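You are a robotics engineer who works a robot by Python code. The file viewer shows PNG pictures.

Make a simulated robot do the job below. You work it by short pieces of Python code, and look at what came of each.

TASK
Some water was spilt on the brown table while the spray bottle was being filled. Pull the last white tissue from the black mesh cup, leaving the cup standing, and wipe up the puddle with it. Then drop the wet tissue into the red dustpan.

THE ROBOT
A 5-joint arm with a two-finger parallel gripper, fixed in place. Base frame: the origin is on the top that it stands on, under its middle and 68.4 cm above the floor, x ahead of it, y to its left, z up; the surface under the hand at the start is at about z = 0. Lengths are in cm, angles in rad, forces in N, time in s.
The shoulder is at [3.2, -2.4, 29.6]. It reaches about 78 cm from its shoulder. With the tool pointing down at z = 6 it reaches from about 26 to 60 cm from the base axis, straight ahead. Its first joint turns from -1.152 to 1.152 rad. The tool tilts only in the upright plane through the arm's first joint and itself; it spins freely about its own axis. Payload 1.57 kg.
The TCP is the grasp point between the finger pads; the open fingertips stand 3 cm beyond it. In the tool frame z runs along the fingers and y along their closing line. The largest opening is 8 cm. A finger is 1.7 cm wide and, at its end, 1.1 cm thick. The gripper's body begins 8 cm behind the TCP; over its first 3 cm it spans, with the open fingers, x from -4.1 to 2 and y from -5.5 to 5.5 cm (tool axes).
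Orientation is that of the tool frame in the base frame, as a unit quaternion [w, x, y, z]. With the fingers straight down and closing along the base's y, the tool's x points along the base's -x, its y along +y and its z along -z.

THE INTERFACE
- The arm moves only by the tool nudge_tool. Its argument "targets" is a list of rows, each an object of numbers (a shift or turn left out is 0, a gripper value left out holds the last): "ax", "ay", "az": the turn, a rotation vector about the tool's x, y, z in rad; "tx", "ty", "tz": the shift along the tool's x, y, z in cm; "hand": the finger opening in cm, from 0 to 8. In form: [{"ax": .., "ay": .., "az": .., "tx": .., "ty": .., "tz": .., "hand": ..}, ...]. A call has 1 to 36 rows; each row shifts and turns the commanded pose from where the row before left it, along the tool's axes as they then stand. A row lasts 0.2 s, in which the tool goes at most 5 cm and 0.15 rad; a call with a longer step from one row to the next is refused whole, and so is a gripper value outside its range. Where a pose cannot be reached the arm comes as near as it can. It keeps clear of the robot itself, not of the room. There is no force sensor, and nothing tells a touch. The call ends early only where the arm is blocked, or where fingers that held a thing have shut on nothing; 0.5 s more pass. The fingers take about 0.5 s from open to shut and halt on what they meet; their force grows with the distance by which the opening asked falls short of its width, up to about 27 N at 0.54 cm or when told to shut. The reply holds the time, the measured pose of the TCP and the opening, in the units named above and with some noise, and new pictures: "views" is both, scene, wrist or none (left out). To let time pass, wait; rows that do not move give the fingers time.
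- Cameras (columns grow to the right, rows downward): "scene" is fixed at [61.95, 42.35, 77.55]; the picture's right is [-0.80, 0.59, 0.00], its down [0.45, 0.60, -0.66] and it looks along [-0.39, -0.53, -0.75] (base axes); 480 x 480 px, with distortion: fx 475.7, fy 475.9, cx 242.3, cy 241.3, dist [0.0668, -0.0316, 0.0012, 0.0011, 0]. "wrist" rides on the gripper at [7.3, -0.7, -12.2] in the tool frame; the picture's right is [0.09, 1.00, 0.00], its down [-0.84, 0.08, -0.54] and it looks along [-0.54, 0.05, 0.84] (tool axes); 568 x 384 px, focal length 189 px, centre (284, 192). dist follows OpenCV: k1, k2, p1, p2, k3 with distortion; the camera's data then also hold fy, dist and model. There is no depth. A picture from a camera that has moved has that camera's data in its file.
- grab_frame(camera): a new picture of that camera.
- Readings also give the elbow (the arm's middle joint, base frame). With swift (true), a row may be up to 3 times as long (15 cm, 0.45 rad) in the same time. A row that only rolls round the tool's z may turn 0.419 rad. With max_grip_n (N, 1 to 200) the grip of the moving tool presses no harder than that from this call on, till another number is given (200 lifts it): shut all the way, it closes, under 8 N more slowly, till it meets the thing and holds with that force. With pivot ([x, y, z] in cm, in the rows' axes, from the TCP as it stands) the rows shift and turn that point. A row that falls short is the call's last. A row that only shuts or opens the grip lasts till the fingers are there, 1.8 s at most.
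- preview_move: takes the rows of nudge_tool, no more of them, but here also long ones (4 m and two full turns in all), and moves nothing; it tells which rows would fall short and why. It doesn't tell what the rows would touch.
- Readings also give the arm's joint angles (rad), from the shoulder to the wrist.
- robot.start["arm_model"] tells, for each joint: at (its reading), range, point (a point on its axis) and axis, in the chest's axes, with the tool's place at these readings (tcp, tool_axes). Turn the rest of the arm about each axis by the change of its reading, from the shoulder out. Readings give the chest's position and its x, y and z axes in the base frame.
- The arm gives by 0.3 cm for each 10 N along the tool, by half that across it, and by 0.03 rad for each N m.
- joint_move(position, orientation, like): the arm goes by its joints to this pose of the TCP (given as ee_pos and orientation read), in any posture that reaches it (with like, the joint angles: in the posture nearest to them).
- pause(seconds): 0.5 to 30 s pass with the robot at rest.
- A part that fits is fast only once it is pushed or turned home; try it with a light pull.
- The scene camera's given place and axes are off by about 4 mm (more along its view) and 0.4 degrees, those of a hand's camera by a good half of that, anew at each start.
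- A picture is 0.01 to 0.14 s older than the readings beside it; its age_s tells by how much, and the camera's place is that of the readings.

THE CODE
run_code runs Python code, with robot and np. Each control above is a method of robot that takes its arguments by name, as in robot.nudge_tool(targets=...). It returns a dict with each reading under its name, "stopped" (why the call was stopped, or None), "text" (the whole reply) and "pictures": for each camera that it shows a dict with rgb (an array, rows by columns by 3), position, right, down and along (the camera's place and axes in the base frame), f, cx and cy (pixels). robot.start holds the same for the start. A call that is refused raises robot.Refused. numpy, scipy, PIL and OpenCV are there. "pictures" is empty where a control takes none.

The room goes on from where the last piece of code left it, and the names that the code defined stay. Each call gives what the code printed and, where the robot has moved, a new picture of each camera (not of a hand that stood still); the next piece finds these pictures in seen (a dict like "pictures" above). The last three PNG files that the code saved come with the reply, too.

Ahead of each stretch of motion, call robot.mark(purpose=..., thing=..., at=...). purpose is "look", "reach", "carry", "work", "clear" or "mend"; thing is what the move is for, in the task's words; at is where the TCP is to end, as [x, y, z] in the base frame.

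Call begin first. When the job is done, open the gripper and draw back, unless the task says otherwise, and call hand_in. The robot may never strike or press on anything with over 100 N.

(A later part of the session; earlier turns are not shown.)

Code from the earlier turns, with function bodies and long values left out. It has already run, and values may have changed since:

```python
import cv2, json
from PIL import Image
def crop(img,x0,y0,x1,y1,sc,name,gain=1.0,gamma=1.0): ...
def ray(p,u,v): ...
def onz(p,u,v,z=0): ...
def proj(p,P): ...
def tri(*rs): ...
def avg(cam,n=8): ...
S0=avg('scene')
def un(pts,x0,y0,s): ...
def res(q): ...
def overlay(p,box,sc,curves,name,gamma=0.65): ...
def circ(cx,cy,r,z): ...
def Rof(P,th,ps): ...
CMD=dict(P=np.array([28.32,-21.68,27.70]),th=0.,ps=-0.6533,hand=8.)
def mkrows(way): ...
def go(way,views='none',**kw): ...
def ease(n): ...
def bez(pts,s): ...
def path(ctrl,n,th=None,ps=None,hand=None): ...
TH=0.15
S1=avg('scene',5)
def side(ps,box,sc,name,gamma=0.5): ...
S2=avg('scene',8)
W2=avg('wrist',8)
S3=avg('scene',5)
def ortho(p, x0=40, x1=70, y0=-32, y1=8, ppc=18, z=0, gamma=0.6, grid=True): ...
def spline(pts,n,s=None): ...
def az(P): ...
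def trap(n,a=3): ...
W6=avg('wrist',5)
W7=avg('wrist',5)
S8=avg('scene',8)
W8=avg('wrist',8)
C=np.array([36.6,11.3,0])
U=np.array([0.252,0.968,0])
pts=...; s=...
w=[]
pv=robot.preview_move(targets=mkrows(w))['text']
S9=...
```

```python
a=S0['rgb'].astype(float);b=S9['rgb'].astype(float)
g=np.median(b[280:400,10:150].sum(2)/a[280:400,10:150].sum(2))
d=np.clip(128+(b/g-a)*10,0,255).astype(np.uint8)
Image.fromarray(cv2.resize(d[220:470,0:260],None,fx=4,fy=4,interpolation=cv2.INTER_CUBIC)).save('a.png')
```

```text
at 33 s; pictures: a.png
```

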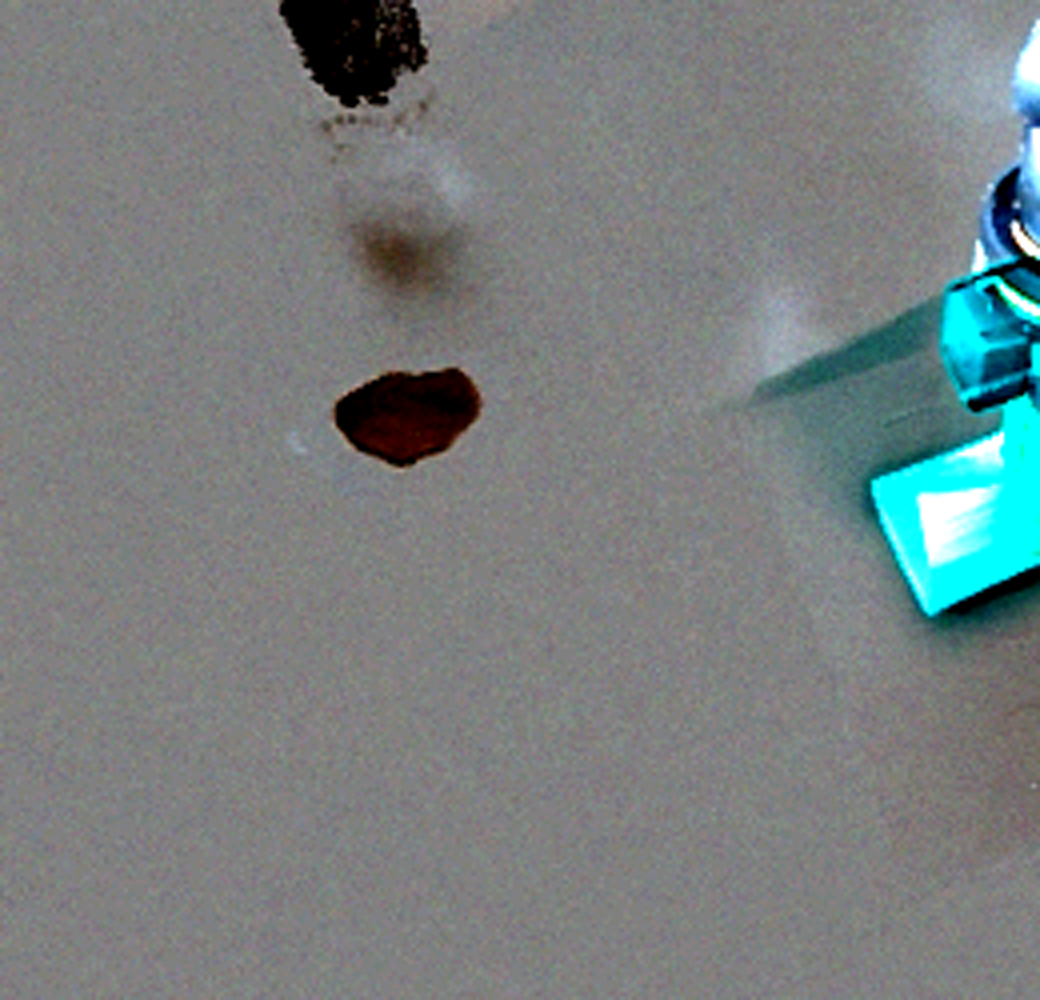

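```python
def avgf(cam,n): return np.mean([robot.grab_frame(camera=cam)['pictures'][cam]['rgb'].astype(float) for i in range(n)],0)
b=avgf('scene',40)
a=np.mean([p['rgb'].astype(float)+.5 for p in (S0,S1,S2,S3)],0)
g=np.median(b[280:400,10:150].sum(2)/a[280:400,10:150].sum(2))
df=b/g-a
d=np.clip(128+df*25,0,255).astype(np.uint8)
Image.fromarray(cv2.resize(d[295:385,50:150],None,fx=9,fy=9,interpolation=cv2.INTER_CUBIC)).save('a.png')
print(onz(S0,74,330));print(df[325:336,69:81].mean(2).round(1));print('puddle',df[318:328,95:108].mean())
def st(p):
    o=ortho(p,52,66,-22,-4,26,gamma=1,grid=False).astype(float);m=np.median(o)
    o=np.clip(o/m*110,0,255).astype(np.uint8).copy();P=onz(S0,74,330)
    cv2.circle(o,(int((P[1]+22)*26),int((P[0]-52)*26)),45,(255,255,0),1);return o
Image.fromarray(np.vstack([np.hstack([st(W2),st(W6),st(W7)]),np.hstack([st(W8),st(S0),st(S9)])])).save('b.png')
```

```text
[ 59.3  -13.71   0.  ]
[[-0.2 -0.   0.2 -0.3 -0.3 -0.   0.4 -0.1  0.4  0.3  0.4  0.1]
 [-0.  -0.3  0.1 -0.1  0.3  0.2  0.4  0.2  0.3  0.   0.4 -0.1]
 [-0.4 -0.4  0.1  0.2  0.7  0.4 -0.1 -0.   0.9  0.4 -0.  -0. ]
 [ 0.2 -0.   0.5  1.6  1.9  1.4  0.6  0.7  0.9  0.2 -0.2  0.3]
 [-0.  -0.1  0.5  1.4  1.7  0.7  0.1  0.4  0.6  0.   0.2  0.7]
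 [ 0.  -0.3  0.9  1.8  2.1  1.9  0.5  0.   0.5  0.4  0.6  0.5]
 [-0.2 -0.1  0.6  1.2  2.5  1.8  0.5  0.6  0.2  0.4  0.4  0.1]
 [ 0.2  0.   0.2  0.3  1.9  2.9  3.2  2.2  0.5  0.2 -0.2  0.2]
 [ 0.1  0.  -0.1 -0.1  0.7  1.3  1.6  1.1  0.4  0.1 -0.1  0. ]
 [-0.1 -0.2  0.1  0.3  0.1 -0.2  0.1  0.2 -0.1  0.2  0.4 -0.5]
 [-0.2 -0.1 -0.7 -0.2  0.1 -0.2  0.2  0.6  0.4  0.6 -0.2  0.5]]
puddle -14.951140335586729
at 33 s; pictures: a.png, b.png
```

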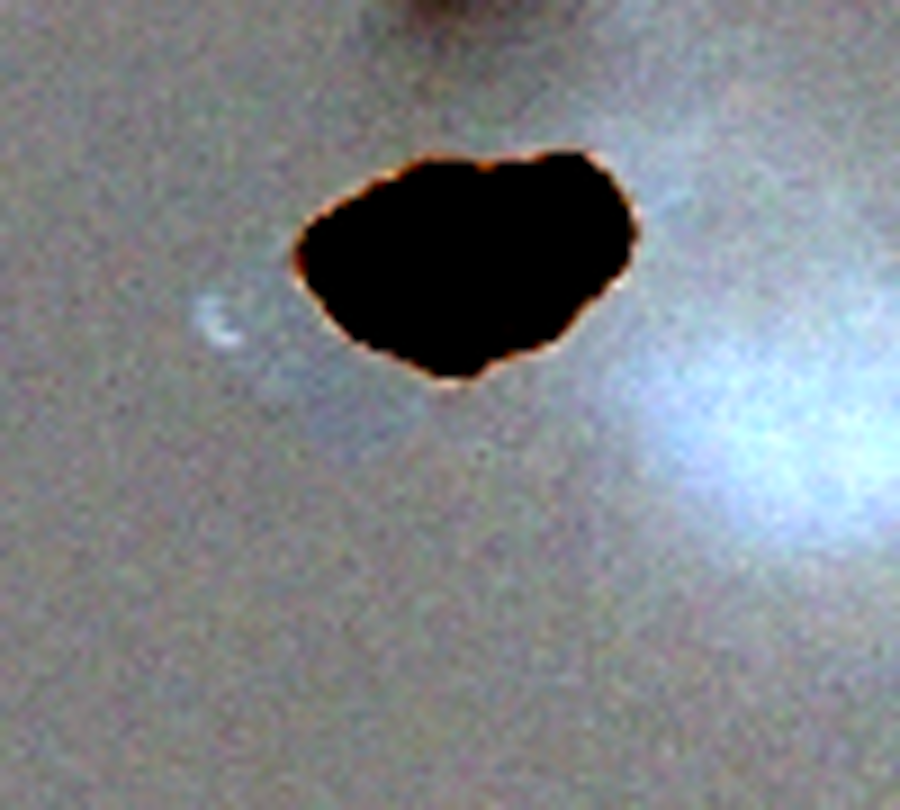

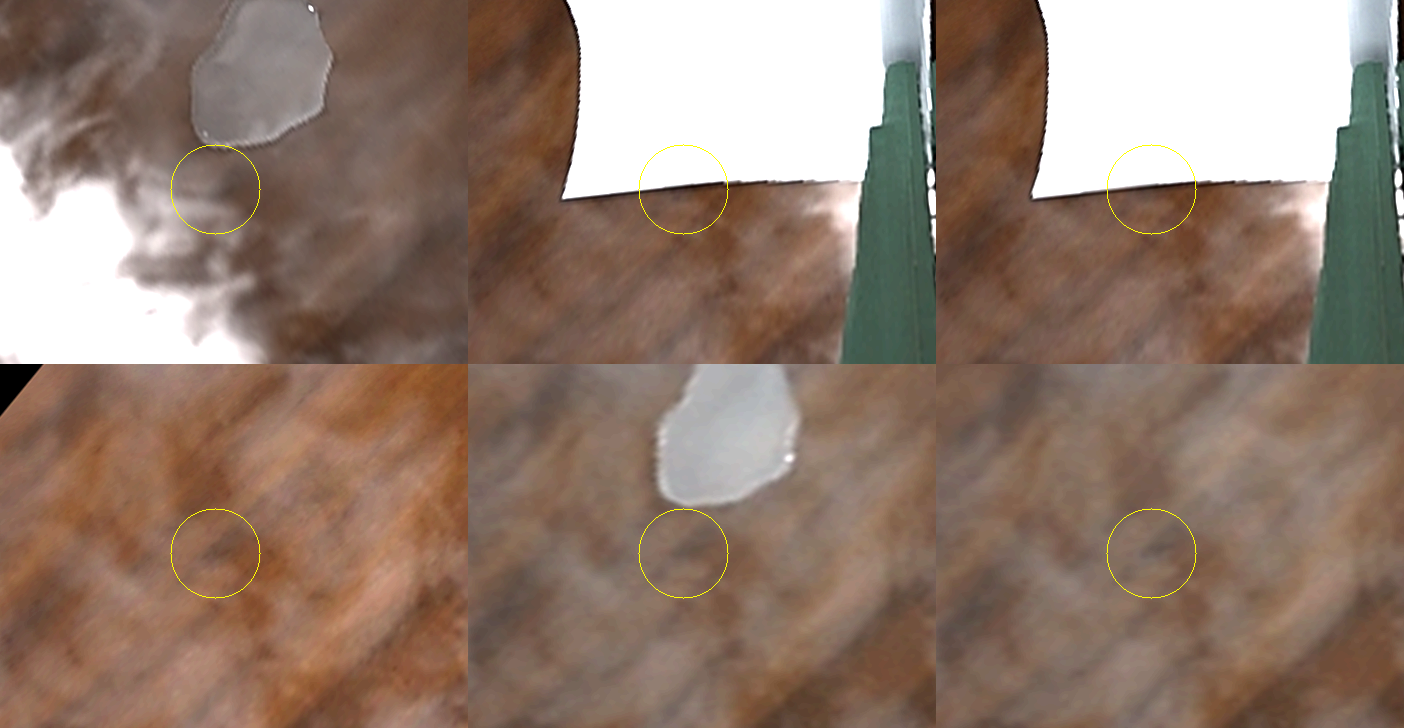

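```python
E=CMD['P']-1.0*U+np.array([-1.2,-0.4,13.])
robot.mark(purpose='clear',thing='wet tissue (drop it into the red dustpan)',at=[float(t) for t in E])
w=[(CMD['P'].copy(),TH,CMD['ps'],8.0)]+path([E],9)
rep=go(w)
S10=avg('scene',8);W10=avg('wrist',5)
side([S10],(150,260,370,470),4,'a.png',0.7)
side([W10],(120,20,420,220),4,'b.png',0.7)
```

```text
t: 35.7
ee_pos: [35.68, 11.34, 22.97]
orientation: [0.068, 0.137, 0.988, 0.033]
opening: 8.0
joint angles: [-0.309, -0.023, 0.0, 2.047, 0.0, 0.965, 0.585]
elbow: [5.48, 1.82, 55.17]
joints allow a turn about the tool's z of: [2.269, -3.491]
chest position: [0.05, 0.03, 29.55]
chest axes: [[1.0, 0.0, 0.0], [0.0, 1.0, 0.0], [0.0, 0.0, 1.0]]
stopped None err [ 0.18  0.05 -0.03] [-0.15 -0.05 -0.15]
at 36 s; pictures: scene, wrist, a.png, b.png
```

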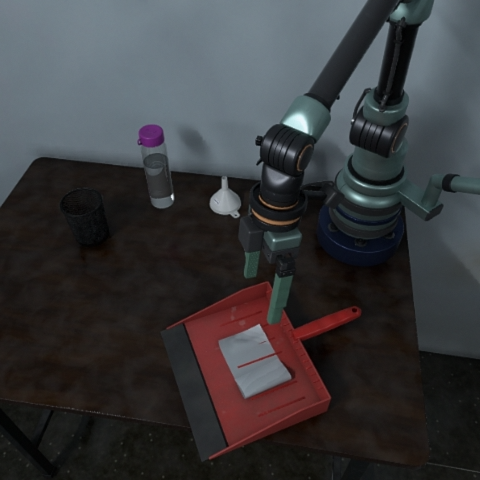

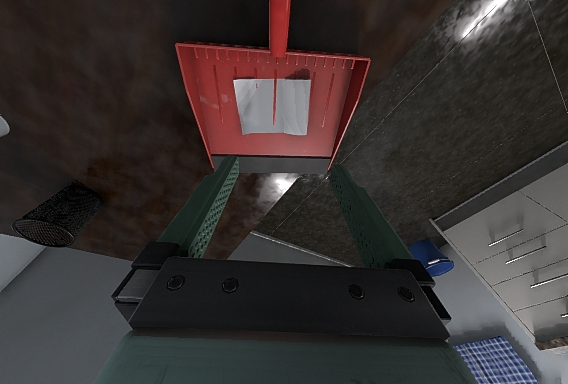

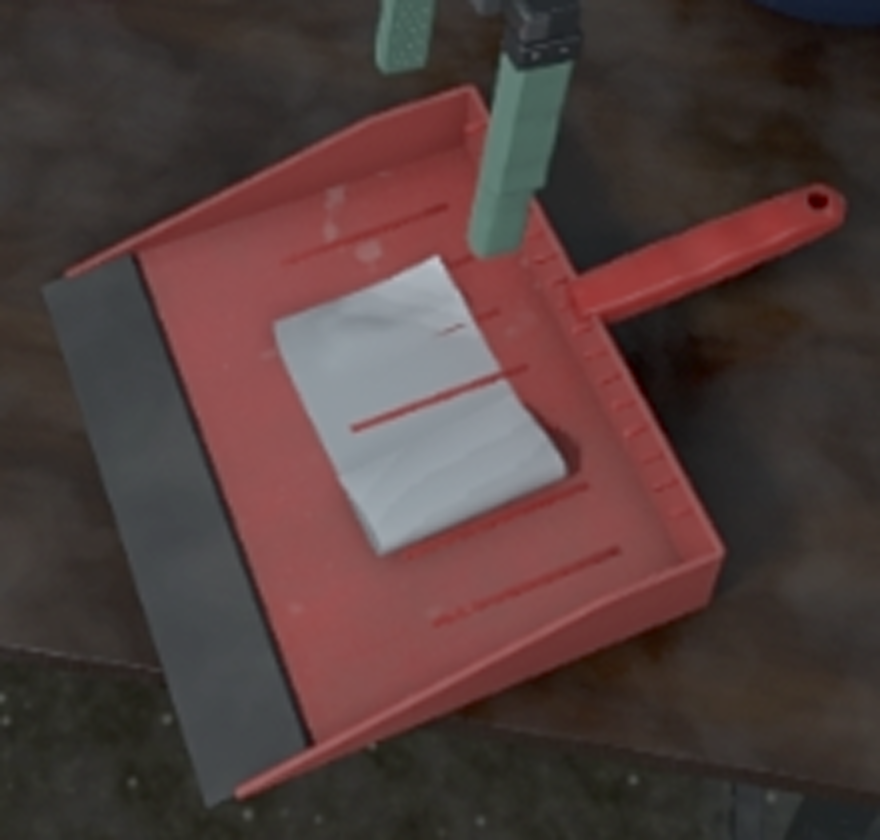

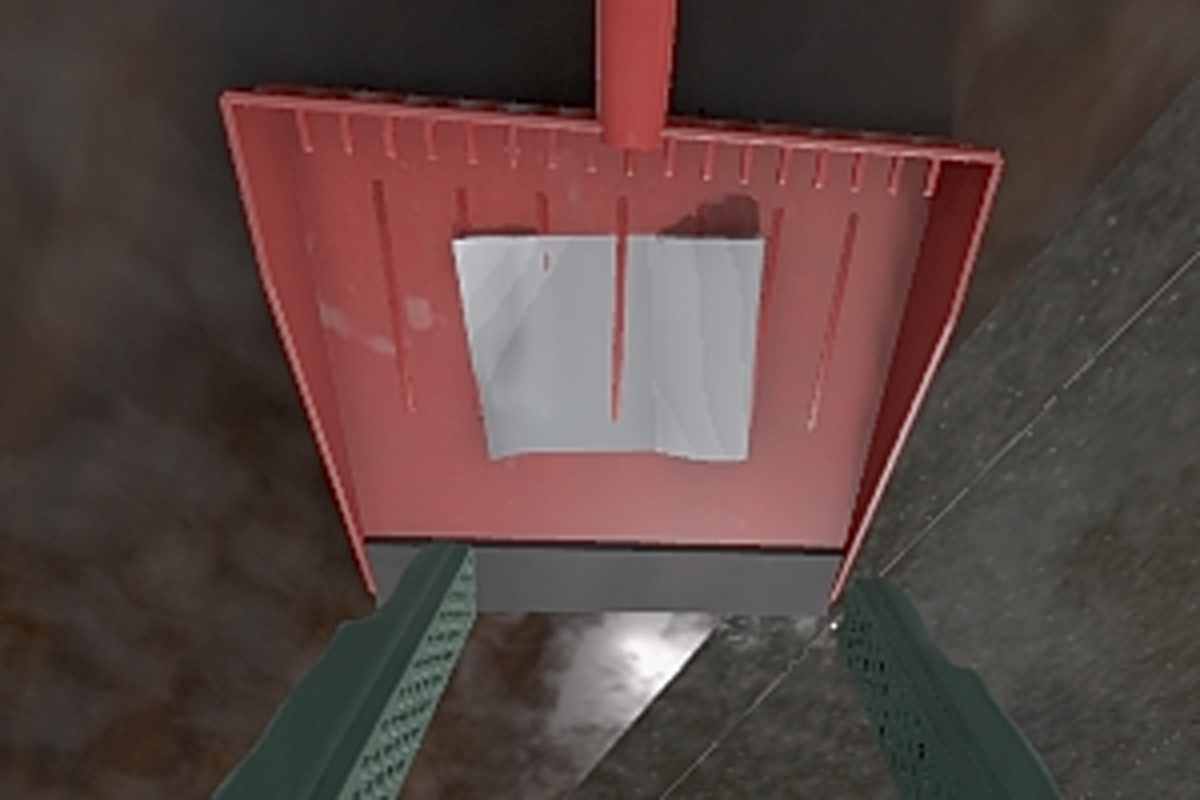

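Request:
hand_in()

```text
Handed in.
```

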